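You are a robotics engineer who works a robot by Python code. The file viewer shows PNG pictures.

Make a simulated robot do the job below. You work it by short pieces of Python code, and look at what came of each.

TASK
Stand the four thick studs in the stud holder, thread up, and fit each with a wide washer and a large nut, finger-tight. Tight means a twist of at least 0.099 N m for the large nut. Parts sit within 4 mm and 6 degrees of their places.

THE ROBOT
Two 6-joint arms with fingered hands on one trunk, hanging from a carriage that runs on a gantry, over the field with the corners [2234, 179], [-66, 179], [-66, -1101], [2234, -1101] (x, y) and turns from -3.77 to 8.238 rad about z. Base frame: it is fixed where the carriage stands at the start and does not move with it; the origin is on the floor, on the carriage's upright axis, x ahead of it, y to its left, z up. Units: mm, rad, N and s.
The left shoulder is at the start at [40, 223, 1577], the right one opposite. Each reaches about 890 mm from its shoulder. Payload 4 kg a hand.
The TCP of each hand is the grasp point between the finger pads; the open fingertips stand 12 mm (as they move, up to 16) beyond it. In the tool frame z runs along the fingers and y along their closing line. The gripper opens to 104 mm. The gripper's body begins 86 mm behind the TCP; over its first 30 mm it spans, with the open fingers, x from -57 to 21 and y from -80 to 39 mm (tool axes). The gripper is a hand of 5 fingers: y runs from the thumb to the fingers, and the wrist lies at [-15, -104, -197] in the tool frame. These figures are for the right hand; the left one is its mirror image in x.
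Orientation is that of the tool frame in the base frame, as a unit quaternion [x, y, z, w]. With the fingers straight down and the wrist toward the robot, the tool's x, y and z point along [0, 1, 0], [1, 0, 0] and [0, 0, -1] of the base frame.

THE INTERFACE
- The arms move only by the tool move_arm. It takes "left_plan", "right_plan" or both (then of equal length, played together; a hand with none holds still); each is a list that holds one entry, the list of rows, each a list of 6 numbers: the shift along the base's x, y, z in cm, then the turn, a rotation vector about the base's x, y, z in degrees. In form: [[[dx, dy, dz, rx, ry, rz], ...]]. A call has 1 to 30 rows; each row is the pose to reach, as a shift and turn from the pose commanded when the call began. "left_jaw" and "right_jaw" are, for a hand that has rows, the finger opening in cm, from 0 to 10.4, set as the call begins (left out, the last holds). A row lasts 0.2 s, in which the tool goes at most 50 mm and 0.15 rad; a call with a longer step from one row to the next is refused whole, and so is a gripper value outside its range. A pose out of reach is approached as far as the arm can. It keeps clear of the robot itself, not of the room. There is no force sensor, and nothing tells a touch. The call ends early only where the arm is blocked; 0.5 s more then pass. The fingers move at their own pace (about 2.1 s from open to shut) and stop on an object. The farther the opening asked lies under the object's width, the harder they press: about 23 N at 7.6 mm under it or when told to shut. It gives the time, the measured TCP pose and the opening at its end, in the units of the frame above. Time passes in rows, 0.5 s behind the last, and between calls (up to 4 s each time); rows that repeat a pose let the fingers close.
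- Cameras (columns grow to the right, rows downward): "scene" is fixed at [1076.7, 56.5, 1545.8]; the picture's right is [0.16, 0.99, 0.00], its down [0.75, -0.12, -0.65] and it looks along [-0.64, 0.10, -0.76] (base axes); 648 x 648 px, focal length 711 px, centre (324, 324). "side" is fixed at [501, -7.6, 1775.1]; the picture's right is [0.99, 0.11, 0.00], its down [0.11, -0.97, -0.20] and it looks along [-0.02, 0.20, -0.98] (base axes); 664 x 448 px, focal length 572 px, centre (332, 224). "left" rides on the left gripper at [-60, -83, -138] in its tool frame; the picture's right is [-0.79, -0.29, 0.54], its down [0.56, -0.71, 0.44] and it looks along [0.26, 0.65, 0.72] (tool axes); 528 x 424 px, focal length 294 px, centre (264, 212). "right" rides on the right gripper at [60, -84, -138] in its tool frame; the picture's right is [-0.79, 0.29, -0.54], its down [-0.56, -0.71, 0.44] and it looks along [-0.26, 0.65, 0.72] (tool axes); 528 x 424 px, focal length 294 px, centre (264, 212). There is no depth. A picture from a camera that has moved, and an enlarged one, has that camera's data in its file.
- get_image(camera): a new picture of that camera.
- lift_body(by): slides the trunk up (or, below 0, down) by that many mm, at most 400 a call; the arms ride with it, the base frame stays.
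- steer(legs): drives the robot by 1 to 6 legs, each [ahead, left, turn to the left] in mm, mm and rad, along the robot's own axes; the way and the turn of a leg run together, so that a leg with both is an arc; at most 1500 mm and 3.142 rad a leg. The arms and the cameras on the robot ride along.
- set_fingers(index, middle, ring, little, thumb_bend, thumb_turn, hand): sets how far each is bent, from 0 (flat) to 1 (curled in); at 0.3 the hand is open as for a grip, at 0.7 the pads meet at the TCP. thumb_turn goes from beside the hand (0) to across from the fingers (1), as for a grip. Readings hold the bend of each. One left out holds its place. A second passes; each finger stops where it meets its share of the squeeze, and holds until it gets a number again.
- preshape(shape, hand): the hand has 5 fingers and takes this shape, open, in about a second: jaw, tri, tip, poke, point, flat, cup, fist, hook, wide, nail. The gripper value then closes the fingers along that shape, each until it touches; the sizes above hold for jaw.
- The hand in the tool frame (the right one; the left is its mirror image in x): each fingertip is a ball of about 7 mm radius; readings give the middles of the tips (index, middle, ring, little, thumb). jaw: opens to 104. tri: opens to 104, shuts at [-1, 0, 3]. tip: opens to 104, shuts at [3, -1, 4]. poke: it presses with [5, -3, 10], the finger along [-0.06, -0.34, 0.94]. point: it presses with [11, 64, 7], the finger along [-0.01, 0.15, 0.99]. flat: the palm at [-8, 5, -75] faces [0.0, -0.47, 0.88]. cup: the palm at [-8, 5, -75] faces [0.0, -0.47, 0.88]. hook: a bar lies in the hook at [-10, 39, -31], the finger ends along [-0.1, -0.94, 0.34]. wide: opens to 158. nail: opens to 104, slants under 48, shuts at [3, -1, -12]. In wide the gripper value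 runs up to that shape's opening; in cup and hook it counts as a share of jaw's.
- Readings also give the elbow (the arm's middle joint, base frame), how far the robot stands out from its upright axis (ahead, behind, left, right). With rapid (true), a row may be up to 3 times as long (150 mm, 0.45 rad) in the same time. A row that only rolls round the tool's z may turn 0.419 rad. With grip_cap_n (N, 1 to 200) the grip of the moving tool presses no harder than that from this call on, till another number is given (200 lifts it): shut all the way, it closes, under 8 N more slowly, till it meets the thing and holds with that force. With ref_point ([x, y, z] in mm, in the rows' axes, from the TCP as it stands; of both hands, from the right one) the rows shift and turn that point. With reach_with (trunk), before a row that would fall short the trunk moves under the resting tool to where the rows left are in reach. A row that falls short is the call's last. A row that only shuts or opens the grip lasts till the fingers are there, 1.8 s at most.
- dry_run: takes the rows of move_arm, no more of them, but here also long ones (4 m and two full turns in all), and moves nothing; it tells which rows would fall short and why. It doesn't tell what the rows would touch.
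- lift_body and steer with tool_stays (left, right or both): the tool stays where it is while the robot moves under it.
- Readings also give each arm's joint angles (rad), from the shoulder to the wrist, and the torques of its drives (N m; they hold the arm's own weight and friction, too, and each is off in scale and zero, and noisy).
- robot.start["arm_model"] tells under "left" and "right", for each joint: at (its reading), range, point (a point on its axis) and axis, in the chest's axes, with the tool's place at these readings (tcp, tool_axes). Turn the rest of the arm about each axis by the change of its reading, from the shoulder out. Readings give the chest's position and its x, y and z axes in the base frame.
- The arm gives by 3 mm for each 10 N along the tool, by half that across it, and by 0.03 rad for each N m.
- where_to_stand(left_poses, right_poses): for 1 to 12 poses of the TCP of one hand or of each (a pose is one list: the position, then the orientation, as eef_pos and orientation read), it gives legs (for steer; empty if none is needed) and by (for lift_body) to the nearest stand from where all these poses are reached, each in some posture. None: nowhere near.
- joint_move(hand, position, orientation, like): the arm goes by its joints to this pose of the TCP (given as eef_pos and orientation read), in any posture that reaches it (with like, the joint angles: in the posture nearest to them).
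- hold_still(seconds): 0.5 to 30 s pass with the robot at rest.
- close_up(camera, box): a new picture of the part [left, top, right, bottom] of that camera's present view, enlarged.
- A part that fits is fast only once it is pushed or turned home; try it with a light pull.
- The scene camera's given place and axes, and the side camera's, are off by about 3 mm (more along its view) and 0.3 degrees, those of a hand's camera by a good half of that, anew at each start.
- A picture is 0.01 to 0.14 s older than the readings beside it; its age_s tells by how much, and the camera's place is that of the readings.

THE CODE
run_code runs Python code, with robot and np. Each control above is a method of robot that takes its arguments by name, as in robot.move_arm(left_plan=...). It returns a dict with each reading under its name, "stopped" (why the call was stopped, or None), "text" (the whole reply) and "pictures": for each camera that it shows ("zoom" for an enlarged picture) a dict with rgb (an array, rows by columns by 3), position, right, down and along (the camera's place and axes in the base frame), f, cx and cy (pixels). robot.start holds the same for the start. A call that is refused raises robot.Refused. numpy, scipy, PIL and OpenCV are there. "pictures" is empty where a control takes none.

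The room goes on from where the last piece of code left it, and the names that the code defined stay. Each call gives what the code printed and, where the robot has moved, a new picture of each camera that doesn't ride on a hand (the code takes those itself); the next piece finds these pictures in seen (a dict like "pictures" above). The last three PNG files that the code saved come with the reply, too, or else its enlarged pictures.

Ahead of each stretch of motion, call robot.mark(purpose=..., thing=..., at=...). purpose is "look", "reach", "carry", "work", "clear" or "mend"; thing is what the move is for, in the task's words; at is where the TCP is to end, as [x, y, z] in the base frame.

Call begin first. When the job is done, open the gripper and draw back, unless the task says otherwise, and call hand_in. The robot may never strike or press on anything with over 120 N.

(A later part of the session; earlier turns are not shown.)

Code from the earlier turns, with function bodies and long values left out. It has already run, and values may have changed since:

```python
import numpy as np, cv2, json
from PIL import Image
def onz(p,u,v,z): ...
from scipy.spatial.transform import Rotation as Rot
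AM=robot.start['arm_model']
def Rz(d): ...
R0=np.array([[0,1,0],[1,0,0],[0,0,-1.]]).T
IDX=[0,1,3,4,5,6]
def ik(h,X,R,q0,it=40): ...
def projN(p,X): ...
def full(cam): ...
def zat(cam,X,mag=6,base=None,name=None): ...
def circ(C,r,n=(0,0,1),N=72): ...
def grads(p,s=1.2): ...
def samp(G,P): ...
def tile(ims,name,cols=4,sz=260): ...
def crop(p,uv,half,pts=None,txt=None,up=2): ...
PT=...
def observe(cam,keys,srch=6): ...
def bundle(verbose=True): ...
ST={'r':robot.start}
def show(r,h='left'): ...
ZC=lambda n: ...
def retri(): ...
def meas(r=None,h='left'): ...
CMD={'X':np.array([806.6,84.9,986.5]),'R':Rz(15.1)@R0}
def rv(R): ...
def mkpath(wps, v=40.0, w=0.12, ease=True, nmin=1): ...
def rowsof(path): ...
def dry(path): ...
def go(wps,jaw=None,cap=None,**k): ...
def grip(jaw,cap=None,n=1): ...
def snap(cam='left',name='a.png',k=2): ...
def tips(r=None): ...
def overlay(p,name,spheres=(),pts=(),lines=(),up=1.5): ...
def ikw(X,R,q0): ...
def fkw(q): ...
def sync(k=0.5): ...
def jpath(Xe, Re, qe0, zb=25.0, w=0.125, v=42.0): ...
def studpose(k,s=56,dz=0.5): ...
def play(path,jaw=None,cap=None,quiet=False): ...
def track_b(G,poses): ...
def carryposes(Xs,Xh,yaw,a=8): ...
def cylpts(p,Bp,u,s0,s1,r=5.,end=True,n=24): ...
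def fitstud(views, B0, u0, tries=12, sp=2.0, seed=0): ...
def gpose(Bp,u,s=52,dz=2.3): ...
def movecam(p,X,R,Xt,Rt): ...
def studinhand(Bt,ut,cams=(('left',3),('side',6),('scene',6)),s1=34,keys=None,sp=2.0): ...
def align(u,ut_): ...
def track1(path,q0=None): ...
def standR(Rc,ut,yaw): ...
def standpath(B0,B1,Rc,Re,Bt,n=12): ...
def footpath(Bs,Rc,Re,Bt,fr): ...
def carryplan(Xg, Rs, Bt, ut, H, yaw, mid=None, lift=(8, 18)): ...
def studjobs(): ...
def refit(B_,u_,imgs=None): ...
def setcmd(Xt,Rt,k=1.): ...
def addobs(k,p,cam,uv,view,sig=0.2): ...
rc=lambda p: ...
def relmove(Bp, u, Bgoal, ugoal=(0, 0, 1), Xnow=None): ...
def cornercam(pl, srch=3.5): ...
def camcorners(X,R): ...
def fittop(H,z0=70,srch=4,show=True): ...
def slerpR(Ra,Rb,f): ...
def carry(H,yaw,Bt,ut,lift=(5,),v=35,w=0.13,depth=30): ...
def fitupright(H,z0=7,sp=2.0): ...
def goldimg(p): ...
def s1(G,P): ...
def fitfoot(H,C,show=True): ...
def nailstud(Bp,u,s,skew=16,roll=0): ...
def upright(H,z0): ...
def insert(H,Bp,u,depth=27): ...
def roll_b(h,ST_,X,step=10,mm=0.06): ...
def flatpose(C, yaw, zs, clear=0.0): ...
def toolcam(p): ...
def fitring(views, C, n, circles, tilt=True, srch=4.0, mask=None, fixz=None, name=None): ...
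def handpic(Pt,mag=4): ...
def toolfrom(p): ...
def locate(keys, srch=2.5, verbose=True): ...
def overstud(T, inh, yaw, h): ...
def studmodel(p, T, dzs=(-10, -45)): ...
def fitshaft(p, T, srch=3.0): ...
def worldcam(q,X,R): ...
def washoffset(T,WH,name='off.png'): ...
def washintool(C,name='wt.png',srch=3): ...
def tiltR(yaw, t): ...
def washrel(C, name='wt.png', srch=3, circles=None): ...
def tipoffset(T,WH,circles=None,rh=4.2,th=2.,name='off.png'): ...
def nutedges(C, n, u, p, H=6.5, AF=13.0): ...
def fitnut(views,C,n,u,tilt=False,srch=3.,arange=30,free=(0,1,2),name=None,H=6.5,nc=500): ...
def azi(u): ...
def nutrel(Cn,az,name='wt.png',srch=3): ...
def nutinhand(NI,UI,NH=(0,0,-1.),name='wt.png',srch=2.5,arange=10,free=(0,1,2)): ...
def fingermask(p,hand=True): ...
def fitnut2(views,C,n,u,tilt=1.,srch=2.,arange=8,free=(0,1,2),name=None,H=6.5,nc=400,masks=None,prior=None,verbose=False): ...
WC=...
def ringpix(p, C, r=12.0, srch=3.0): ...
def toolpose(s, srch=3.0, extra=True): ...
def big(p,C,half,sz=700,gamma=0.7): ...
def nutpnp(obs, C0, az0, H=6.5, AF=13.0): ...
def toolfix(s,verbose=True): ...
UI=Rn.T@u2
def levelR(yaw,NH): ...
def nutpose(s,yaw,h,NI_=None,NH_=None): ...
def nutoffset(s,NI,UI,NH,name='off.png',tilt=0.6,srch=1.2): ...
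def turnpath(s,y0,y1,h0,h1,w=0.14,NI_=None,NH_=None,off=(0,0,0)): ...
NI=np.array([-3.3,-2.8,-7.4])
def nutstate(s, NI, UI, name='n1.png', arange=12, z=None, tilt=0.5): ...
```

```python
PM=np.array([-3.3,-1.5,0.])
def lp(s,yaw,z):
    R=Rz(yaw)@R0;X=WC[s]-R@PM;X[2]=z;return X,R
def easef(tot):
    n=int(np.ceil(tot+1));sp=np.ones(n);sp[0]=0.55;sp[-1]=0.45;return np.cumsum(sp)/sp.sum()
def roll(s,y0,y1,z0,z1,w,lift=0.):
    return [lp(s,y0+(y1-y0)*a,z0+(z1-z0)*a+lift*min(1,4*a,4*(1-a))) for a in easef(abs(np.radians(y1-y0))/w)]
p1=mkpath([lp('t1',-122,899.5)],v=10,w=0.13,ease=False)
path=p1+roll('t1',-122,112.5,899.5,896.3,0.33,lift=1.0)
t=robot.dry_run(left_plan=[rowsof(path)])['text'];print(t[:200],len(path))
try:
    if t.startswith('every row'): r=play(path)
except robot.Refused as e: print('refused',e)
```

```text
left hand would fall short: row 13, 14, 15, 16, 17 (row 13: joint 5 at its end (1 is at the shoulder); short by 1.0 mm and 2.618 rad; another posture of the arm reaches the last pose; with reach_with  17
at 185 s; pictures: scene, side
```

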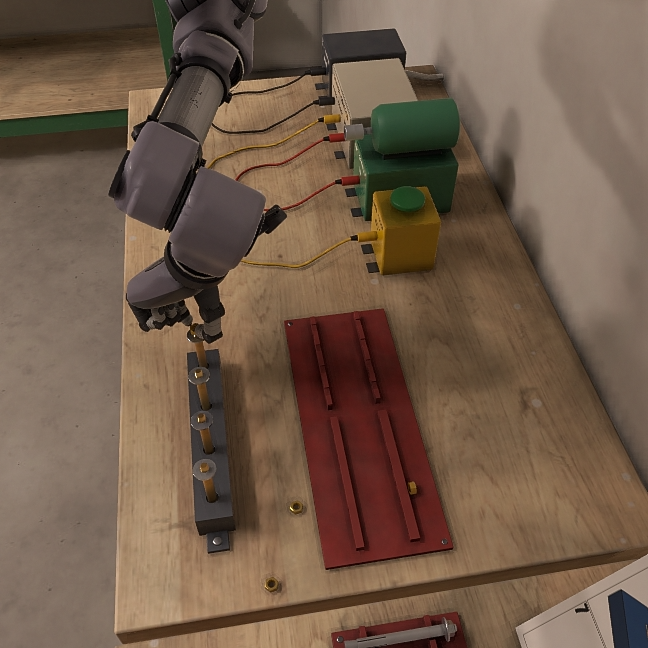

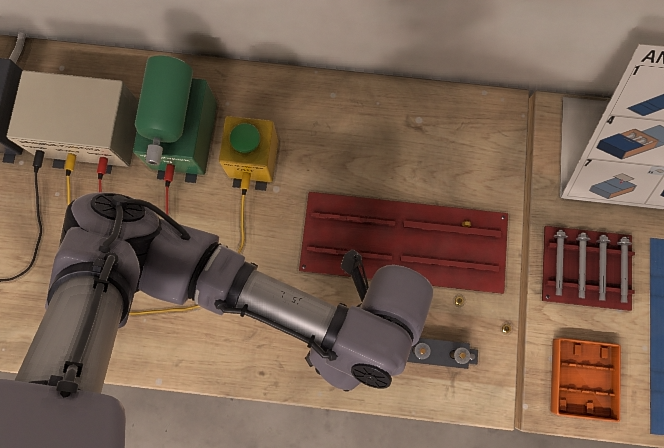

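```python
def rowsof(path):
    out=[];pv=np.zeros(3)
    for x,R in path:
        v=rv(R@CMD['R'].T);a=np.linalg.norm(v)
        if a>1e-6:
            v2=v*(1-2*np.pi/a)
            if np.linalg.norm(v2-pv)<np.linalg.norm(v-pv): v=v2
        pv=v;out.append([float(b) for b in np.r_[(x-CMD['X'])/10,np.degrees(v)]])
    return out
print(np.round(rowsof(path),1))
t=robot.dry_run(left_plan=[rowsof(path)])['text'];print(t[:300],len(path))
try:
    if t.startswith('every row'): r=play(path)
except robot.Refused as e: print('refused',e)
```

```text
[[  0.    0.   -0.1  -1.4   3.2   4.3]
 [  0.    0.1  -0.2  -2.8   6.4   8.6]
 [  0.    0.1  -0.3  -4.2   9.7  13. ]
 [  0.1   0.1  -0.3  -5.    9.3  22.9]
 [  0.1   0.2  -0.3  -6.5   8.5  40.8]
 [  0.2   0.3  -0.3  -7.9   7.6  58.8]
 [  0.2   0.4  -0.3  -9.3   6.4  76.8]
 [  0.1   0.5  -0.3 -10.6   5.1  94.8]
 [  0.1   0.6  -0.3 -11.9   3.5 112.7]
 [ -0.    0.7  -0.3 -13.1   1.7 130.7]
 [ -0.1   0.7  -0.4 -14.2  -0.4 148.6]
 [ -0.2   0.7  -0.4 -15.1  -2.8 166.6]
 [ -0.3   0.7  -0.4 -16.   -5.7 184.5]
 [ -0.4   0.6  -0.5 -16.7  -9.1 202.3]
 [ -0.5   0.6  -0.5 -17.1 -13.2 220.1]
 [ -0.5   0.5  -0.6 -17.3 -18.3 237.8]
 [ -0.5   0.4  -0.6 -17.2 -21.  245.7]]
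every row is in reach
left fingertips at the last pose, as now bent (base frame): [[516.0, 13.0, 908.0], [507.0, -10.0, 951.0], [493.0, -19.0, 959.0], [480.0, -27.0, 964.0], [523.0, -22.0, 909.0]] 17
t 189.3 pos [516.3  -1.9 895.7] err [ 0.72  0.78 -0.6 ] rot err [0.22, -0.54, 0.23] w 25.5 J [-0.422, -0.044, 0.0, 1.936, -0.646, -1.742, 1.918] chest z 1431.3
at 189 s; pictures: scene, side
```

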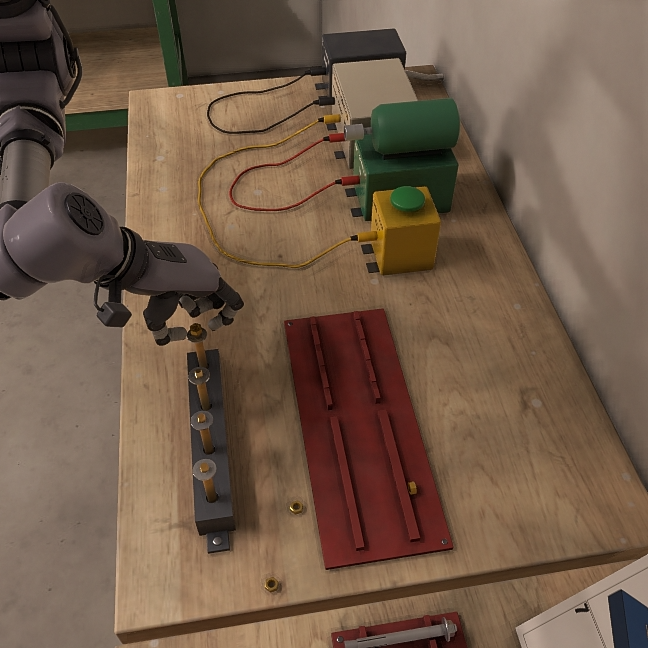

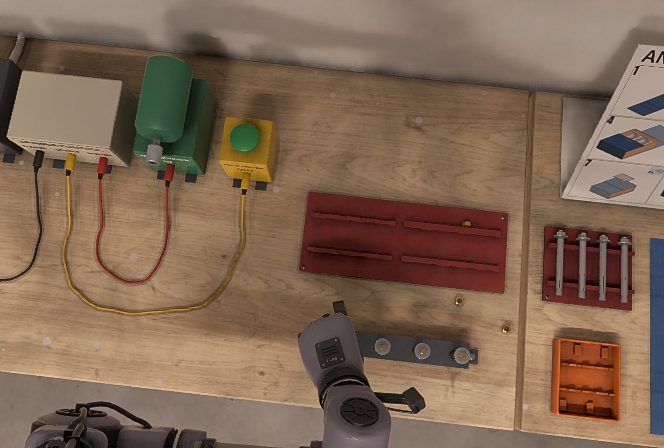

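```python
def nutfree(s,h,az,tilt=0.5,name='off.png',arange=10):
    # the nut on the stud's axis, its washer as the mark in each camera
    base=full('left');Xp,Rp=toolfrom(base);C0=WC[s]+[0,0,h];u0=np.array([np.cos(np.radians(az)),np.sin(np.radians(az)),0]);out=[];res=[]
    for cam in('scene','left'):
        if cam=='scene': p=p2=zat('scene',WC[s]+[0,0,4],6)
        else: p=worldcam(toolcam(zat('left',C0-[0,0,3],6,base)),Xp,Rp);p2=worldcam(toolcam(zat('left',WC[s],4,base)),Xp,Rp)
        uv,sc,P=ringpix(p2,WC[s],srch=4 if cam=='left' else 1.5);Wc=onz(p2,*uv,WC[s][2])
        c,nn,uu,q,_=fitnut2([p],Wc+[0,0,h],[0,0,1],u0,tilt=tilt,srch=1.2,arange=arange,free=(0,1),nc=300)
        o=p['position'];d=c-o;t=((Wc-o)[:2]@d[:2])/(d[:2]@d[:2]);N=o+t*d
        print(cam,'height %.2f'%(N[2]-Wc[2]),'miss %.2f'%np.linalg.norm((N-Wc)[:2]),'axis',nn,'az %.1f'%azi(uu),'sc %.2f %.2f'%(q,sc),'washer off',(Wc-WC[s])[:2],('tool '+str(Rp.T@(N-Xp))) if cam=='left' else '')
        b=big(p,c-4*nn,15,520);im=b['show'].copy()
        for P in projN(b,np.vstack([nutedges(c,nn,uu,b)[0],circ(Wc,12,N=48)])): cv2.circle(im,(int(round(P[0])),int(round(P[1]))),1,(0,255,0),-1)
        out.append(im);res.append((N[2]-Wc[2],azi(uu),Rp.T@(N-Xp)))
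    Image.fromarray(np.hstack(out)).save(name);return res
res=nutfree('t1',11.8,98);print(ST['r']['left_fingertips'])
```

```text
scene height 12.66 miss 0.38 axis [ 0.04 -0.01  1.  ] az 94.7 sc 0.78 0.70 washer off [-0.15  0.08] 
left height 12.72 miss 0.57 axis [ 0.   -0.01  1.  ] az 95.3 sc 0.74 0.51 washer off [-1.43 -0.21] tool [ -2.48  -2.02 -14.33]
[[-8.0, 19.4, -11.4], [10.4, -3.0, -47.0], [25.8, -6.3, -55.3], [42.1, -10.2, -61.8], [-1.0, -20.2, -12.8]]
at 189 s; pictures: off.png
```

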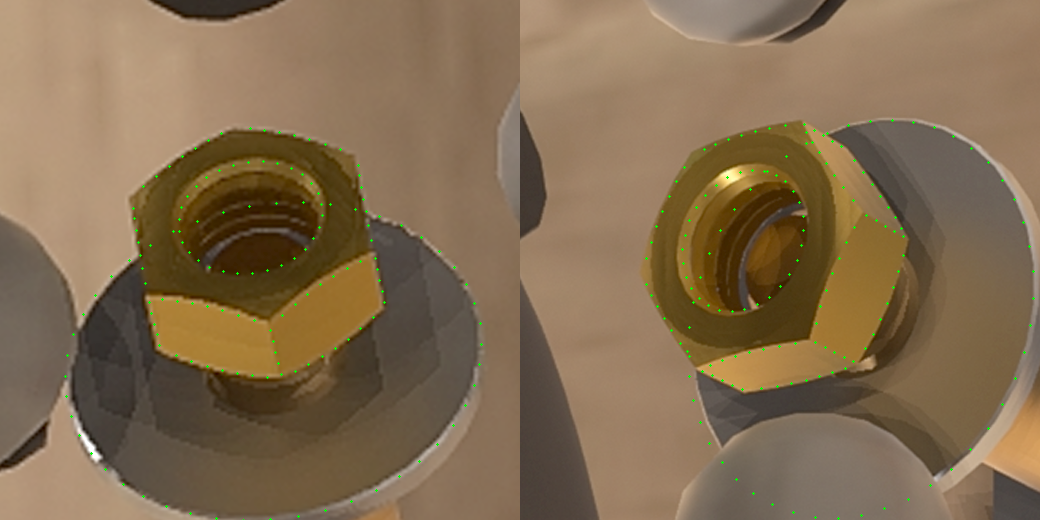

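```python
r=grip(0,cap=6);print(r['left_fingertips'])
path=roll('t1',112.5,-127.5,896.3,895.2,0.2)
t=robot.dry_run(left_plan=[rowsof(path)])['text'];print(t[:100],len(path))
if t.startswith('every row'): r=play(path);print(r['left_fingertips'])
```

```text
t 190.8 pos [516.1  -2.1 895.8] err [ 0.52  0.58 -0.5 ] rot err [0.27, -0.18, 0.23] w 8.3 J [-0.421, -0.044, 0.0, 1.934, -0.648, -1.744, 1.915] chest z 1431.4
[[-7.5, 9.5, -11.4], [9.4, -2.9, -51.7], [25.8, -7.0, -60.2], [42.2, -10.0, -65.2], [0.6, -13.8, -12.8]]
every row is in reach
left fingertips at the last pose, as now bent (base frame): [[510.0, -9.0, 907 22
t 195.8 pos [521.   -6.1 896.4] err [ 0.1 -0.1  1.2] rot err [0.18, 0.18, 0.05] w 7.5 J [-0.344, 0.667, 0.0, 1.941, 1.215, -1.789, -1.948] chest z 1431.4
[[-6.9, 7.5, -11.6], [10.2, -1.2, -58.4], [27.1, -3.5, -66.4], [43.5, -6.9, -71.7], [1.1, -14.4, -12.5]]
at 196 s; pictures: scene, side
```

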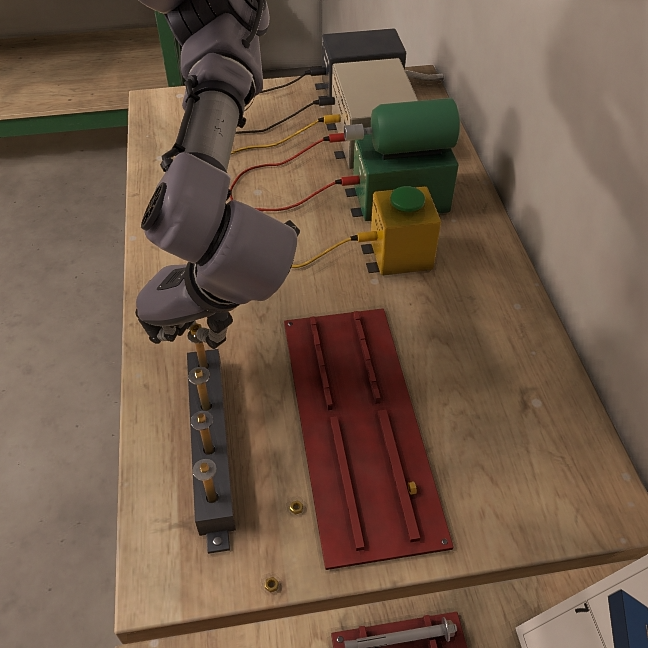

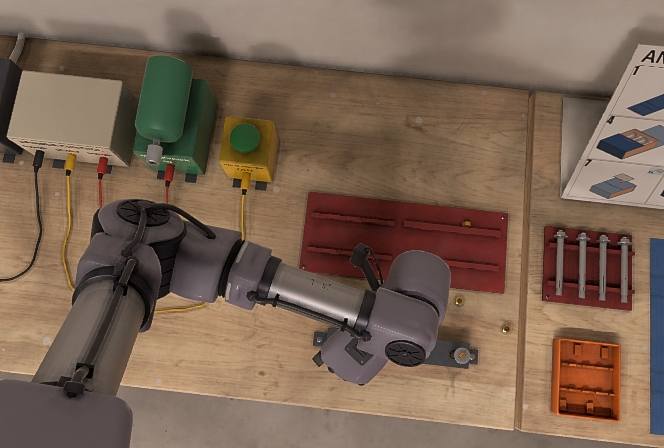

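```python
hh,az,ni=nutstate('t1',np.array([-3.3,-1.8,-14.]),Rz(17)@np.array([0,1.,0]),tilt=0,arange=20)
zat('scene',PT['t1'],6,name='s_t1')
```

```text
nut top over washer 12.22 side miss 0.19 tool [ -2.43  -2.75 -14.53] axis [0. 0. 1.] flat az -144.3 in tool 16.8 sc 0.51 0.53 washer seen off [1.5 0.8]
at 196 s; pictures: n1.png, s_t1.png
```

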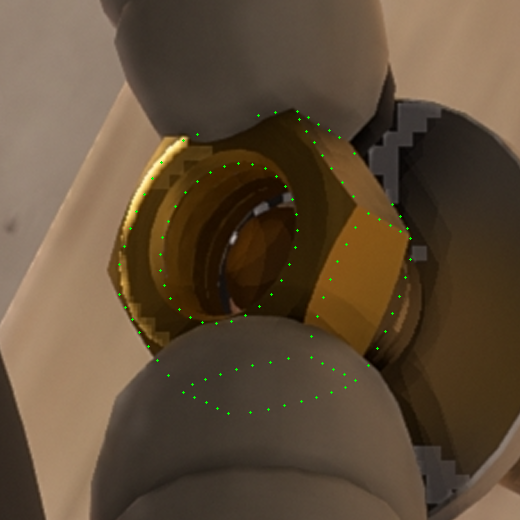

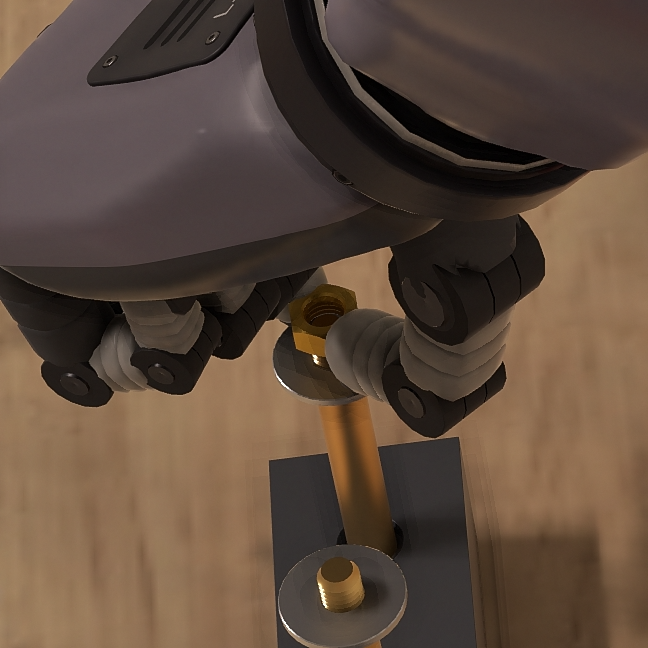

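```python
def scenenut(s,h,az,name='n1.png',arange=10,tilt=0.,ps=None):
    p=ps or zat('scene',WC[s]+[0,0,4],6);u0=np.array([np.cos(np.radians(az)),np.sin(np.radians(az)),0])
    uv,sc,P=ringpix(p,WC[s],srch=2.5);Wc=onz(p,*uv,WC[s][2])
    c,nn,uu,q,_=fitnut2([p],Wc+[0,0,h],[0,0,1],u0,tilt=tilt,srch=1.2,arange=arange,free=(0,1),nc=300)
    o=p['position'];d=c-o;t=((Wc-o)[:2]@d[:2])/(d[:2]@d[:2]);N=o+t*d
    print('scene: height %.2f'%(N[2]-Wc[2]),'miss %.2f'%np.linalg.norm((N-Wc)[:2]),'axis',nn,'az %.1f'%azi(uu),'sc %.2f %.2f'%(q,sc),'washer off',(Wc-WC[s])[:2])
    b=big(p,c-4*nn,15,520);im=b['show'].copy()
    for P in projN(b,np.vstack([nutedges(c,nn,uu,b)[0],circ(Wc,12,N=48)])): cv2.circle(im,(int(round(P[0])),int(round(P[1]))),1,(0,255,0),-1)
    if name: Image.fromarray(im).save(name)
    return N[2]-Wc[2],azi(uu)
scenenut('t1',12.2,95,tilt=0.4)
```

```text
scene: height 12.71 miss 0.48 axis [-0.05 -0.08  1.  ] az 91.1 sc 0.57 0.57 washer off [0.42 1.36]
at 196 s; pictures: n1.png
```

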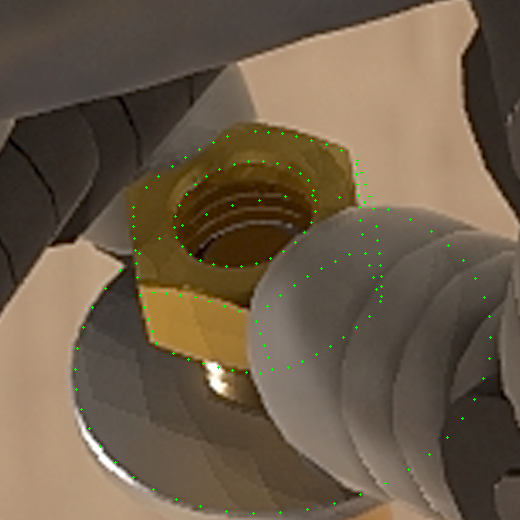

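```python
ps0=zat('scene',WC['t1']+[0,0,-20],6)
robot.mark(purpose='work',thing='large nut',at=[float(a) for a in CMD['X']+[0,0,3.3]])
r=play([(CMD['X']+[0,0,1.7],CMD['R']),(CMD['X']+[0,0,3.4],CMD['R'])])
```

```text
t 196.5 pos [520.1  -5.  897.2] err [-0.8  1.  -1.4] rot err [0.18, 0.18, 0.16] w 7.2 J [-0.346, 0.672, 0.0, 1.946, 1.222, -1.787, -1.943] chest z 1431.3
at 197 s; pictures: scene, side, 1071_zoom.png
```

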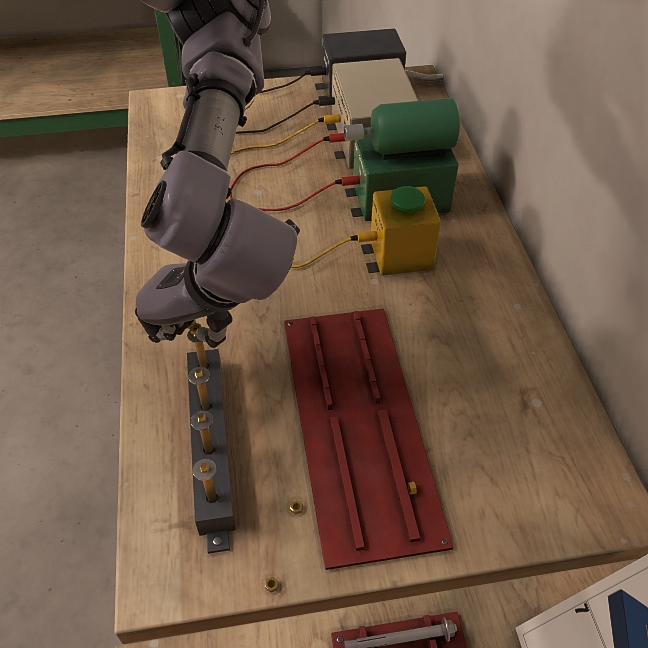

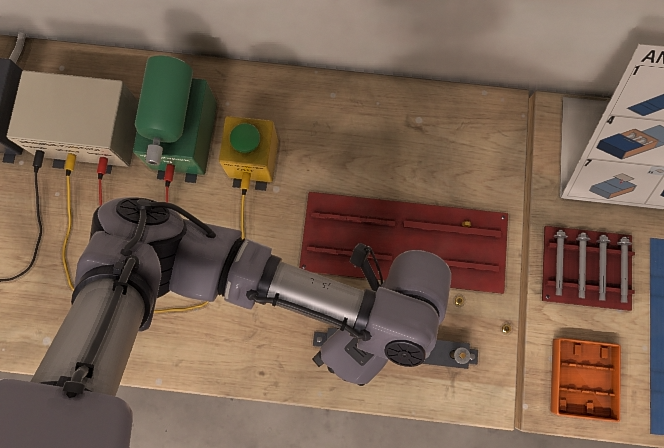

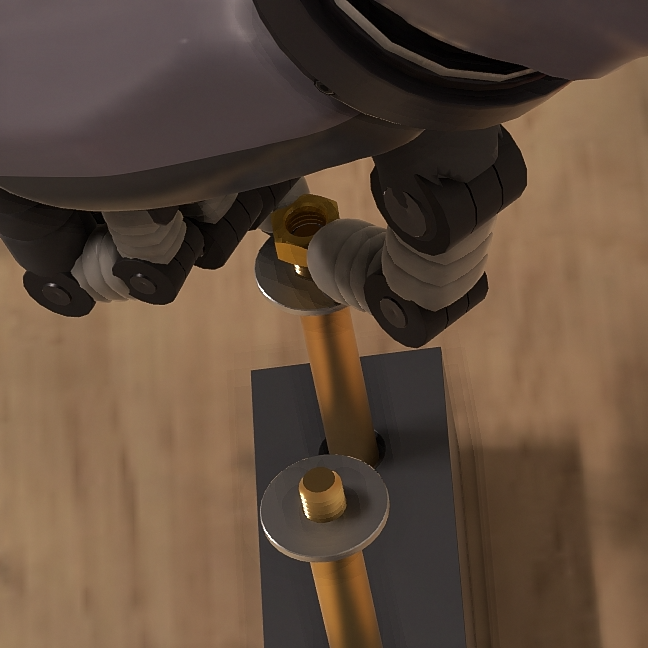

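```python
scenenut('t1',13.5,92,tilt=0.4)
ps1=zat('scene',WC['t1']+[0,0,-20],6)
Image.fromarray(np.hstack([big(p,WC['t1']-[0,0,10],35,520)['show'] for p in(ps0,ps1)])).save('cmp.png')
```

```text
scene: height 13.36 miss 0.61 axis [-0.11 -0.18  0.98] az 88.3 sc 0.49 0.56 washer off [-0.    1.13]
at 197 s; pictures: n1.png, cmp.png
```

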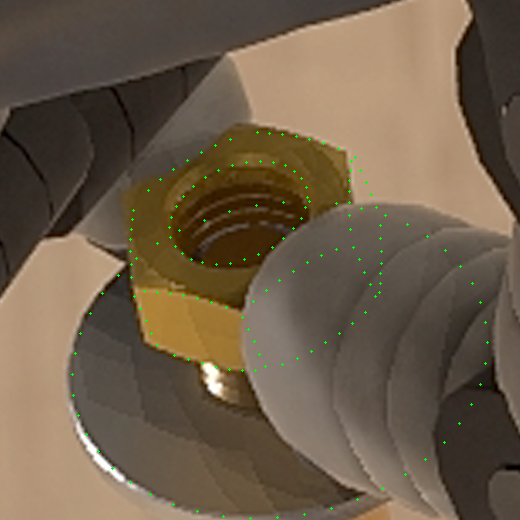

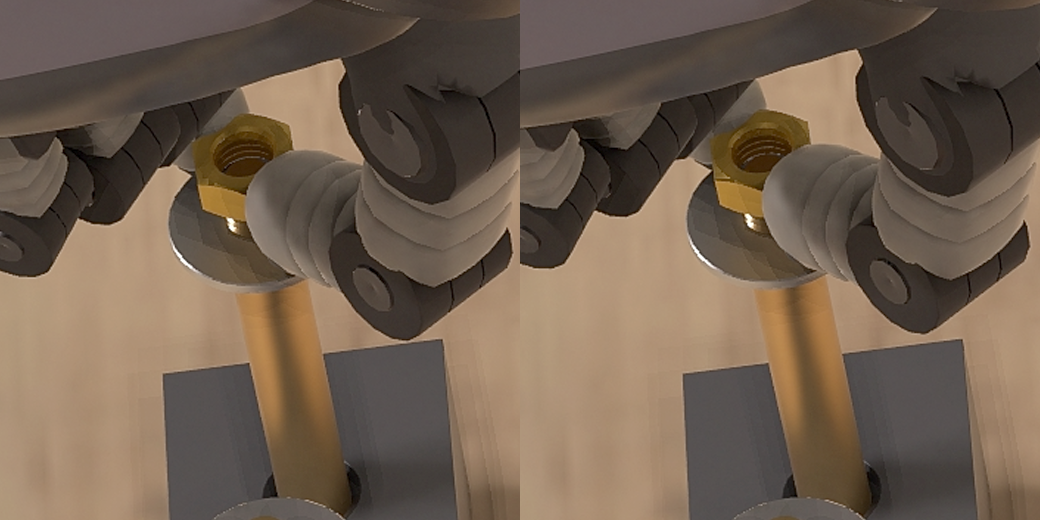

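```python
r=play([(CMD['X']+[0,0,1.3],CMD['R']),(CMD['X']+[0,0,2.5],CMD['R'])])
```

```text
t 197.2 pos [521.3  -6.4 899.9] err [ 0.4 -0.4 -1.2] rot err [0.18, 0.18, 0.05] w 7.3 J [-0.346, 0.679, 0.0, 1.953, 1.229, -1.787, -1.936] chest z 1431.3
at 197 s; pictures: scene, side
```

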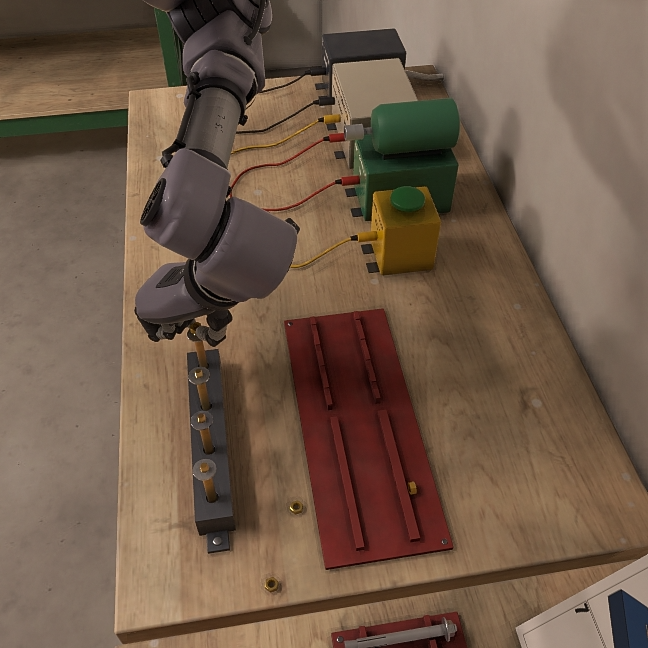

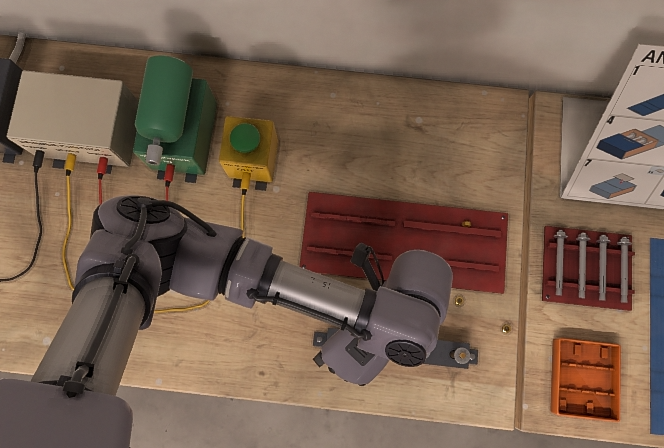

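```python
ps2=zat('scene',WC['t1']+[0,0,-20],6)
Image.fromarray(np.hstack([big(p,WC['t1']-[0,0,0],22,520)['show'] for p in(ps0,ps2)])).save('cmp.png')
ph=handpic([-3,-2,-8],5);Image.fromarray(ph['rgb']).save('hp.png')
```

```text
at 197 s; pictures: cmp.png, hp.png
```

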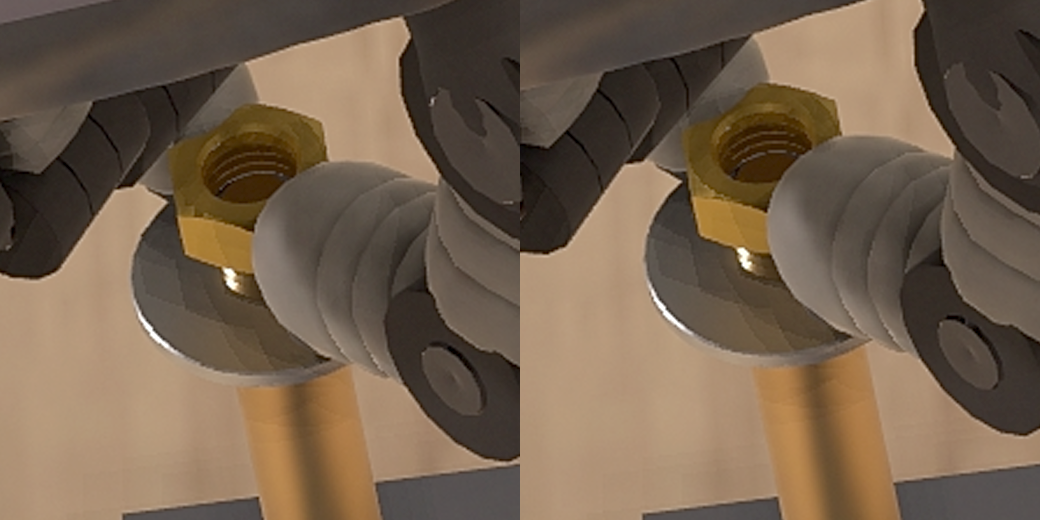

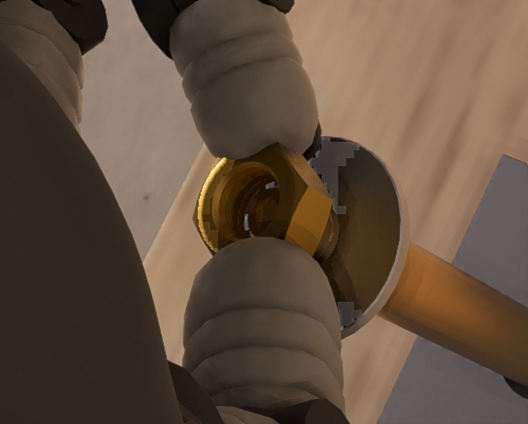

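```python
r=play([(CMD['X']+[0,0,-2.5],CMD['R']),(CMD['X']+[0,0,-5.2],CMD['R'])])
print(r['text'])
print(robot.start['arm_model']['right'])
```

```text
t 198.0 pos [521.7  -6.1 896.1] err [ 0.8 -0.1  0.2] rot err [0.07, 0.22, 0.05] w 7.7 J [-0.34, 0.667, 0.0, 1.937, 1.216, -1.791, -1.95] chest z 1431.4
t: 198.0
left_eef_pos: [521.7, -6.1, 896.1]
left_orientation: [0.947, -0.321, -0.002, 0.0]
left_gripper_width: 7.7
left_shape: nail
left_bend: [0.75, 1.0, 1.0, 1.0, 0.5, 1.0]
left_fingertips: [[-6.9, 7.5, -11.6], [10.2, -1.2, -58.4], [27.1, -3.5, -66.4], [43.5, -6.9, -71.7], [-0.4, -14.1, -13.0]]
left_joint angles: [-0.34, 0.667, 0.0, 1.937, 1.216, -1.791, -1.95]
left_joint torques: [3.41, 11.04, 0.62, 4.78, -0.24, -0.08, 0.14]
left_elbow: [282.4, 70.5, 1164.4]
right_eef_pos: [913.3, -505.9, 867.2]
right_orientation: [0.706, 0.708, -0.001, 0.0]
right_gripper_width: 103.7
right_shape: jaw
right_bend: [0.3, 0.3, 0.3, 0.3, 0.3, 0.98]
right_fingertips: [[11.1, 57.3, 3.0], [-10.7, 58.6, 3.8], [-30.8, 58.7, -0.4], [-54.7, 54.8, -17.8], [-0.6, -59.9, 2.8]]
right_joint angles: [0.394, -0.244, 0.0, 1.004, -0.342, -0.773, 0.187]
right_joint torques: [14.82, -2.79, 0.2, 7.87, -0.97, 0.7, 0.1]
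right_elbow: [502.7, -509.5, 1133.1]
left joints allow a turn about the tool's z of: [0.175, -4.538]
trunk travel left (down, up): [-605.0, 195.0]
robot x, y, heading: [309.3, -368.7, 0.0]
stands out: [683.0, 94.0, 510.0, 290.0]
chest position: [307.7, -368.7, 1431.4]
chest axes: [[1.0, 0.0033, 0.0], [-0.0033, 1.0, 0.0], [0.0, 0.0, 1.0]]
{'at': [0.39706, -0.24295, 0.0, 0.98873, -0.344, -0.76288, 0.19251], 'range': [[-1.15192, 2.96706], [-0.40143, 2.56563], [0.0, 0.0], [0.03491, 2.51327], [-2.86234, 2.86234], [-2.00713, 2.00713], [-3.00197, 3.00197]], 'point': [[40.0, -152.4, 0.0], [40.0, -223.0, 0.0], [78.7, -198.2, -92.4], [197.1, -140.2, -296.3], [287.8, -121.1, -342.1], [502.4, -154.7, -370.4], [535.5, -154.7, -414.3]], 'axis': [[0.0, -1.0, 0.0], [-0.9222, 0.0, -0.3867], [0.0, 0.0, 0.0], [0.093, -0.9706, -0.2218], [0.9767, 0.1322, -0.1691], [0.1528, -0.9815, 0.1151], [0.6018, 0.0, -0.7987]], 'slides': [False, False, False, False, False, False, False], 'tcp': [606.9, -139.7, -567.7], 'tool_axes': [[0.0, 1.0, 0.0], [1.0, 0.0, 0.0], [0.0, 0.0, -1.0]]}
at 198 s; pictures: scene, side
```

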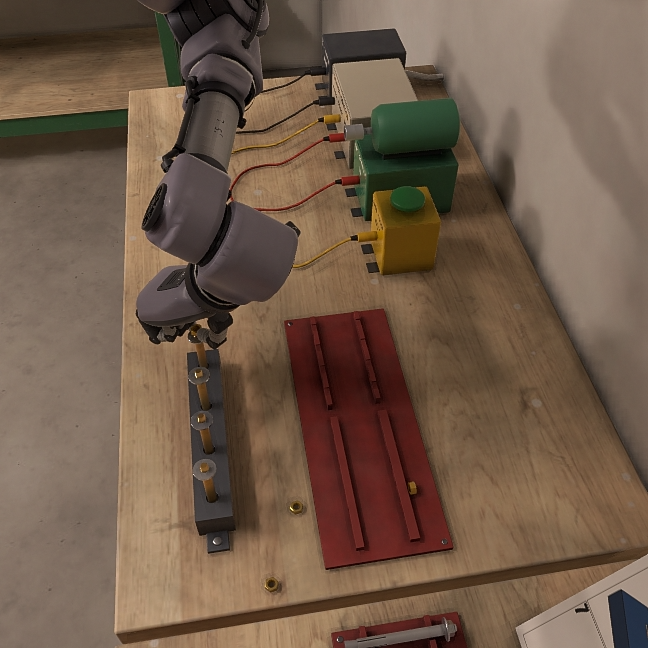

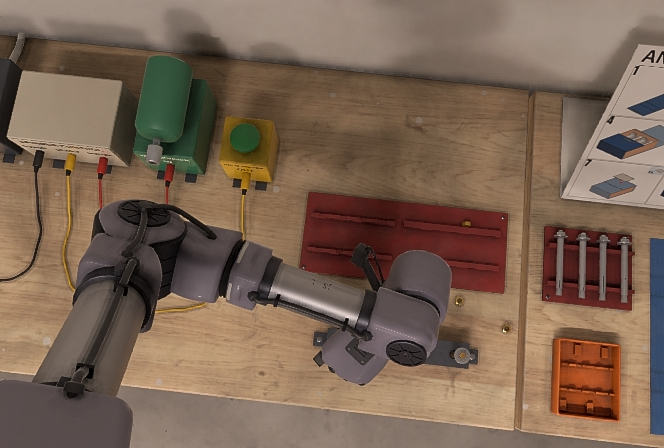

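```python
qL=np.array(ST['r']['left_joint angles'])
def jpath(q0,q1,n): return [q0+(q1-q0)*k/n for k in range(1,n+1)]
for j1,j4 in((-0.8,2.15),(-0.5,2.05),(-0.2,1.8),(0.1,1.5),(0.4,1.2)):
    qa=np.array([j1,0.,0,j4,-0.3,-1.2,0.5]);qs=jpath(qL,qa,8);j2s=np.arange(-0.02,-0.401,-0.02)
    qs+=[qa+np.array([0,j,0,0,0,0,0]) for j in j2s]
    path=[fkw(q) for q in qs]
    # rows as plain turns from the commanded pose
    t=robot.dry_run(left_plan=[rowsof(path)])['text'].split('\n')[0]
    print(j1,j4,t[:330])
```

```text
-0.8 2.15 left hand would fall short: row 17, 18, 19, 20, 21, 22, 23, 24, 25, 26, 27, 28 (row 17: the arm would meet the robot's body; short by 9.0 mm and 0.035 rad; no clear posture reaches the last pose from here; it does with the tool turned by [0.244, -0.035, -0.087] rad about the base axes; with reach_with the robot looks for a place
-0.5 2.05 left hand would fall short: row 18, 19, 20, 21, 22, 23, 24, 25, 26, 27, 28 (row 18: the arm would meet the robot's body; short by 8.0 mm and 0.017 rad; no clear posture reaches the last pose from here; it does with the tool turned by [0.262, -0.052, -0.035] rad about the base axes; with reach_with the robot looks for a place fro
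-0.2 1.8 left hand would fall short: row 19, 20, 21, 22, 23, 24, 25, 26, 27, 28 (row 19: the arm would meet the robot's body; short by 10.0 mm and 0.017 rad; no clear posture reaches the last pose from here; it does with the tool turned by [-0.14, 0.209, -0.07] rad about the base axes; with reach_with the robot looks for a place from whi
0.1 1.5 left hand would fall short: row 19, 20, 21, 22, 23, 24, 25, 26, 27, 28 (row 19: the arm would meet the robot's body; short by 12.0 mm and 0.017 rad; no clear posture reaches the last pose from here; it does with the tool turned by [-0.227, 0.454, -0.14] rad about the base axes; with reach_with the robot looks for a place from wh
0.4 1.2 left hand would fall short: row 20, 21, 22, 23, 24, 25, 26, 27, 28 (row 20: the arm would meet the robot's body; short by 6.0 mm and 0.017 rad; the last pose is in reach with the trunk moved by 150.0 mm; with reach_with the robot looks for a place from which the rows are in reach)
at 198 s; pictures: scene, side
```

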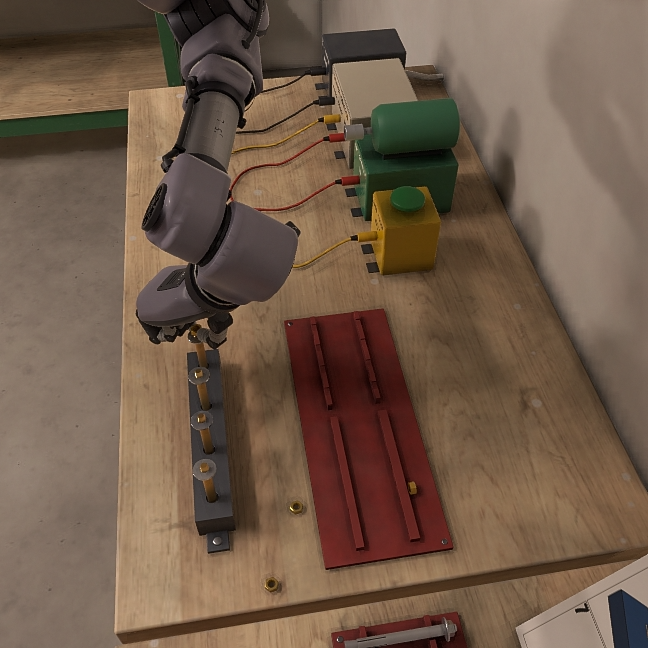

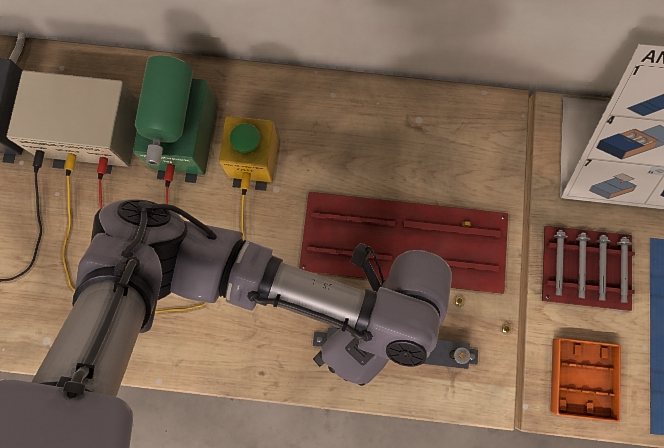

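```python
import re
for j1,j4 in((0.2,0.7),(0.5,0.6),(0.65,0.9),(0.8,0.5),(1.1,0.5)):
    qa=np.array([j1,0.,0,j4,-0.3,-1.0,0.5]);qs=jpath(qL,qa,8);j2s=np.arange(-0.12,-0.401,-0.015)
    qs+=[qa+np.array([0,j,0,0,0,0,0]) for j in j2s]
    t=robot.dry_run(left_plan=[rowsof([fkw(q) for q in qs])])['text'].split('\n')[0]
    m=re.search(r'\(row (\d+): ([^;]*); short by ([\d.]+) mm',t)
    print(j1,j4,(round(j2s[int(m.group(1))-9],3) if int(m.group(1))>8 else m.group(1),m.group(2),m.group(3)) if m else t[:80])
```

```text
0.2 0.7 (np.float64(-0.21), "the arm would meet the robot's body", '11.0')
0.5 0.6 (np.float64(-0.285), "the arm would meet the robot's body", '12.0')
0.65 0.9 (np.float64(-0.33), "the arm would meet the robot's body", '4.0')
0.8 0.5 (np.float64(-0.375), "the arm would meet the robot's body", '6.0')
1.1 0.5 every row is in reach
at 198 s; pictures: scene, side
```

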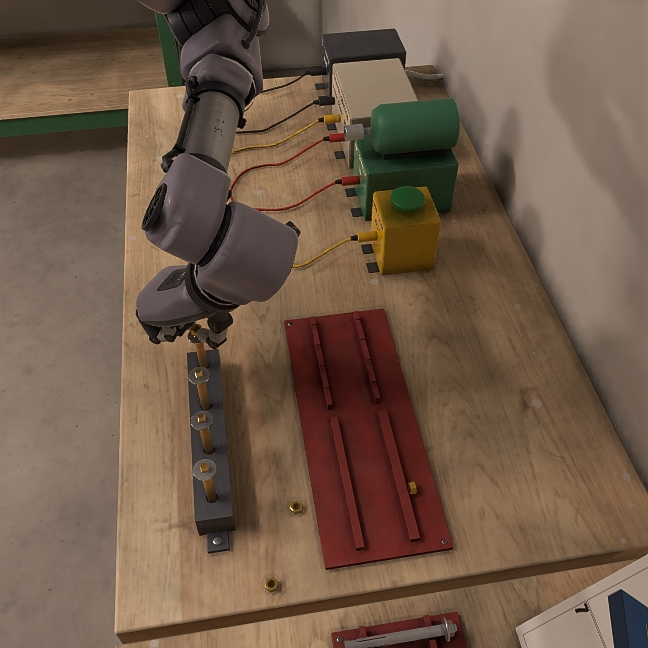

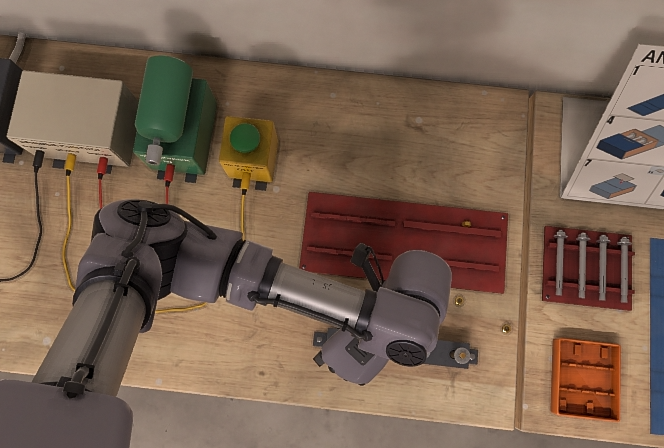

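```python
def j2lim(j1): return np.interp(j1,[-0.8,-0.5,-0.2,0.2,0.4,0.5,0.65,0.8,0.95],[-0.15,-0.18,-0.195,-0.195,-0.225,-0.26,-0.32,-0.365,-0.40])
def holdR(a,p):
    # right hand: fingers toward azimuth a, pitched down by p, index side up
    z=np.array([np.cos(np.radians(a))*np.cos(np.radians(p)),np.sin(np.radians(a))*np.cos(np.radians(p)),-np.sin(np.radians(p))]);y=np.array([np.sin(np.radians(a)),-np.cos(np.radians(a)),0]);return np.c_[np.cross(y,z),y,z]
PR=np.array([2.,0,-3.])
def marg(q,e,mar):
    return -1 if e>1 else min(mar.min(),q[1]-j2lim(q[0]),abs(q[5])-0.1,q[3]-0.25)
def rightok(fx,fy,cz,a,p,zt=868):
    R=holdR(a,p);X=np.array([fx,fy,zt-cz])-R@PR;best=(-9,None)
    for q0 in([0.6,-0.25,0,0.8,-0.8,-0.9,0.9],[0.6,-0.25,0,0.8,0.8,-0.9,-2.],[0.6,-0.25,0,0.8,-1.5,-0.9,0.]):
        q,e,mar=ik('right',X,R,q0,40);m=marg(q,e,mar)
        if m>best[0]: best=(m,q)
        if e<1: break
    return best
def leftrange(fx,fy,cz,mm=0.03,step=8):
    out=[]
    for sg in(1,-1):
        q=np.array([0.3,0.1,0,1.4,0.9,-1.2,-1.2]);last=None
        for y in np.arange(-60,200*sg,step*sg):
            R=Rz(y)@R0;X=np.array([fx,fy,896-cz])-R@PM;q,e,mar=ik('left',X,R,q,25)
            if marg(q,e,mar)<mm: break
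            last=y
        out.append(last)
    return out
import time;t0=time.time();RES=[]
for cz in(1230,1300,1370,1440):
    for fx in(380,440,500,560,620):
        row=[]
        fymax=None
        for fy in np.arange(260,60,-20):
            m,q=rightok(fx,fy,cz,104,8)
            if m>0.03: fymax=fy;break
        if fymax is None: print(cz,fx,'right: none');continue
        lr=leftrange(fx,fymax,cz);print(cz,fx,fymax,np.round(q,2).tolist(),lr,None if None in lr else lr[0]-lr[1])
print(time.time()-t0)
```

```text
1230 380 right: none
1230 440 right: none
1230 500 right: none
1230 560 right: none
1230 620 160 [0.7, -0.3, 0.0, 0.76, 1.27, -0.94, -0.11] [np.int64(-12), np.int64(-116)] 104
1300 380 right: none
1300 440 right: none
1300 500 right: none
1300 560 100 [0.45, -0.21, 0.0, 0.98, 1.33, -1.04, -0.17] [np.int64(-60), np.int64(-108)] 48
1300 620 right: none
1370 380 right: none
1370 440 right: none
1370 500 80 [0.34, -0.16, 0.0, 0.92, 1.46, -1.05, -0.37] [None, None] None
1370 560 right: none
1370 620 right: none
1440 380 80 [0.08, -0.15, 0.0, 1.0, 1.54, -1.08, -0.58] [None, None] None
1440 440 100 [0.46, -0.15, 0.0, 0.38, 1.72, -1.06, -0.85] [None, None] None
1440 500 right: none
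1440 560 right: none
1440 620 right: none
13.05643367767334
at 198 s; pictures: none, as the robot has not moved
```

```python
def vfk(h,Q):
    m=AM[h];n=len(Q);R=np.tile(np.eye(3),(n,1,1));t=np.zeros((n,3));P=[];A=[]
    for i in IDX:
        p=np.array(m['point'][i]);a=np.array(m['axis'][i]);a=a/np.linalg.norm(a);P.append(R@p+t);A.append(R@a)
        K=np.array([[0,-a[2],a[1]],[a[2],0,-a[0]],[-a[1],a[0],0]]);d=(Q[:,i]-m['at'][i])[:,None,None];Ri=np.eye(3)+np.sin(d)*K+(1-np.cos(d))*(K@K)
        t=(R@(p-Ri@p)[...,None])[...,0]+t;R=R@Ri
    return R@np.array(m['tcp'])+t,R@np.array(m['tool_axes']).T,np.stack(P,1),np.stack(A,1)
def vik(h,X,R,Q,it=25):
    Q=np.array(Q,float)
    for _ in range(it):
        x,r,P,A=vfk(h,Q);e=np.c_[X-x,200*Rot.from_matrix(R@r.transpose(0,2,1)).as_rotvec()]
        J=np.concatenate([np.cross(A,x[:,None]-P),200*A],2);dq=np.linalg.solve(J@J.transpose(0,2,1)+25*np.eye(6),(J@e[...,None]))[...,0]
        Q[:,IDX]+=dq*np.minimum(1,0.4/(np.abs(dq).max(1)+1e-9))[:,None]
    rg=np.array(AM[h]['range']);mar=np.minimum(Q-rg[:,0],rg[:,1]-Q)[:,IDX].min(1);err=np.linalg.norm(e,axis=1)
    return Q,np.where(err>1,-1,np.minimum.reduce([mar,Q[:,1]-j2lim(Q[:,0]),np.abs(Q[:,5])-0.15,Q[:,3]-0.3]))
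t0=time.time()
G=np.array([(cz,fx,fy,ar) for cz in range(1060,1500,50) for fx in range(360,800,30) for fy in range(40,280,20) for ar in(64,84,104,124)],float)
def rightbatch(G,p=8,zt=868):
    R=np.array([holdR(a,p) for a in G[:,3]]);X=np.c_[G[:,1],G[:,2],zt-G[:,0]]-R@PR;out=[]
    for q0 in([0.6,-0.25,0,0.8,1.3,-1.,-0.2],[0.6,-0.25,0,0.8,-1.8,1.,2.8],[0.6,-0.25,0,0.8,-1.8,1.,-2.8]):
        out.append(vik('right',X,R,np.tile(q0,(len(G),1)),20))
    return out
RB=rightbatch(G);print([(m>0.03).sum() for q,m in RB],time.time()-t0)
def leftbatch(P,mm=0.03):
    lim=[]
    for sg in(1,-1):
        Q=np.tile([0.3,0.1,0,1.4,0.9,-1.2,-1.2],(len(P),1));alive=np.ones(len(P),bool);last=np.full(len(P),np.nan)
        for k,y in enumerate(np.arange(-70,190*sg,6*sg)):
            R=Rz(y)@R0;Q,m=vik('left',np.c_[P[:,1],P[:,2],896-P[:,0]]-R@PM,R,Q,20 if k==0 else 4);alive&=m>mm;last[alive]=y
            if not alive.any(): break
        lim.append(last)
    return lim
okA=RB[0][1]>0.03;okB=(RB[1][1]>0.03)|(RB[2][1]>0.03);ok=okA|okB
U,inv=np.unique(G[ok,:3],axis=0,return_inverse=True);hi,lo=leftbatch(U);rg_=np.nan_to_num(hi-lo)[inv.ravel()];idx=np.nonzero(ok)[0]
for sel,nm in((okA[idx],'same posture'),(okB[idx],'flipped')):
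    print(nm)
    for i in np.argsort(-rg_*sel)[:14]: print(G[idx[i]],hi[inv.ravel()[i]],lo[inv.ravel()[i]],rg_[i],np.round(RB[0 if nm[0]=='s' else 1][0][idx[i]],2).tolist())
print(time.time()-t0)
```

```text
[np.int64(407), np.int64(277), np.int64(63)] 4.324347734451294
same posture
[1160.  660.  200.  104.] 104.0 -100.0 204.0 [0.94, -0.35, 0.0, 0.52, 1.29, -0.86, -0.09]
[1060.  690.  180.  104.] 86.0 -82.0 168.0 [0.96, -0.36, 0.0, 0.79, 1.07, -0.96, 0.26]
[1060.  690.  160.  104.] 86.0 -82.0 168.0 [0.93, -0.33, 0.0, 0.86, 1.07, -1.0, 0.28]
[1110.  690.  180.  104.] 86.0 -82.0 168.0 [1.06, -0.32, 0.0, 0.48, 1.29, -0.89, -0.02]
[1110.  690.  160.  104.] 86.0 -82.0 168.0 [0.97, -0.3, 0.0, 0.64, 1.22, -0.94, 0.07]
[1160.  660.  180.  104.] 38.0 -100.0 138.0 [0.87, -0.33, 0.0, 0.67, 1.22, -0.91, -0.01]
[1060.  690.  140.  104.] 32.0 -82.0 114.0 [0.91, -0.3, 0.0, 0.92, 1.08, -1.04, 0.3]
[1160.  660.  160.  104.] 14.0 -100.0 114.0 [0.82, -0.31, 0.0, 0.76, 1.2, -0.95, 0.04]
[1110.  690.  140.  104.] 32.0 -82.0 114.0 [0.93, -0.27, 0.0, 0.73, 1.2, -0.98, 0.12]
[1110.  660.  140.  104.] 8.0 -100.0 108.0 [0.76, -0.31, 0.0, 1.03, 1.07, -1.05, 0.26]
[1210.  630.  160.  104.] -4.0 -112.0 108.0 [0.71, -0.31, 0.0, 0.79, 1.23, -0.95, -0.05]
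[1260.  600.  140.  104.] -28.0 -130.0 102.0 [0.61, -0.27, 0.0, 0.82, 1.3, -0.97, -0.15]
[1060.  720.  120.  104.] 32.0 -70.0 102.0 [1.1, -0.23, 0.0, 0.56, 1.26, -0.99, 0.12]
[1160.  660.  140.  104.] 2.0 -100.0 102.0 [0.79, -0.28, 0.0, 0.83, 1.2, -0.99, 0.07]
flipped
[1110.  660.  180.  104.] 92.0 -100.0 192.0 [0.87, -0.3, 0.0, 0.43, -1.71, 0.88, 2.83]
[1110.  660.  200.  104.] 92.0 -100.0 192.0 [0.91, -0.33, 0.0, 0.33, -1.67, 0.84, 2.77]
[1060.  690.  160.  104.] 86.0 -82.0 168.0 [1.01, -0.26, 0.0, 0.35, -1.7, 0.91, 2.89]
[1110.  720.  140.   84.] 68.0 -70.0 138.0 [0.8, -0.3, 0.0, 0.57, -1.7, 0.56, 2.89]
[1110.  660.  160.  104.] 20.0 -100.0 120.0 [0.84, -0.27, 0.0, 0.5, -1.73, 0.92, 2.88]
[1060.  690.  140.  104.] 32.0 -82.0 114.0 [0.97, -0.23, 0.0, 0.42, -1.72, 0.94, 2.94]
[1110.  660.  140.  104.] 8.0 -100.0 108.0 [0.81, -0.24, 0.0, 0.56, -1.74, 0.95, 2.91]
[1110.  720.  120.   84.] 32.0 -70.0 102.0 [0.77, -0.26, 0.0, 0.62, -1.73, 0.6, 2.95]
[1060.  690.  120.  104.] 14.0 -82.0 96.0 [0.95, -0.2, 0.0, 0.48, -1.73, 0.98, 2.97]
[1110.  660.  120.  104.] -4.0 -100.0 96.0 [0.79, -0.21, 0.0, 0.61, -1.74, 0.99, 2.94]
[1060.  690.  120.   84.] 14.0 -82.0 96.0 [0.66, -0.27, 0.0, 0.99, -2.08, 0.7, 3.35]
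[1160.  630.  180.  104.] 8.0 -82.0 90.0 [0.74, -0.31, 0.0, 0.5, -1.7, 0.88, 2.76]
[1060.  660.  100.   84.] -10.0 -100.0 90.0 [0.56, -0.25, 0.0, 1.19, -2.14, 0.78, 3.45]
[1160.  660.  120.  104.] -10.0 -100.0 90.0 [0.84, -0.21, 0.0, 0.35, -1.59, 0.96, 2.69]
6.316390514373779
at 198 s; pictures: none, as the robot has not moved
```

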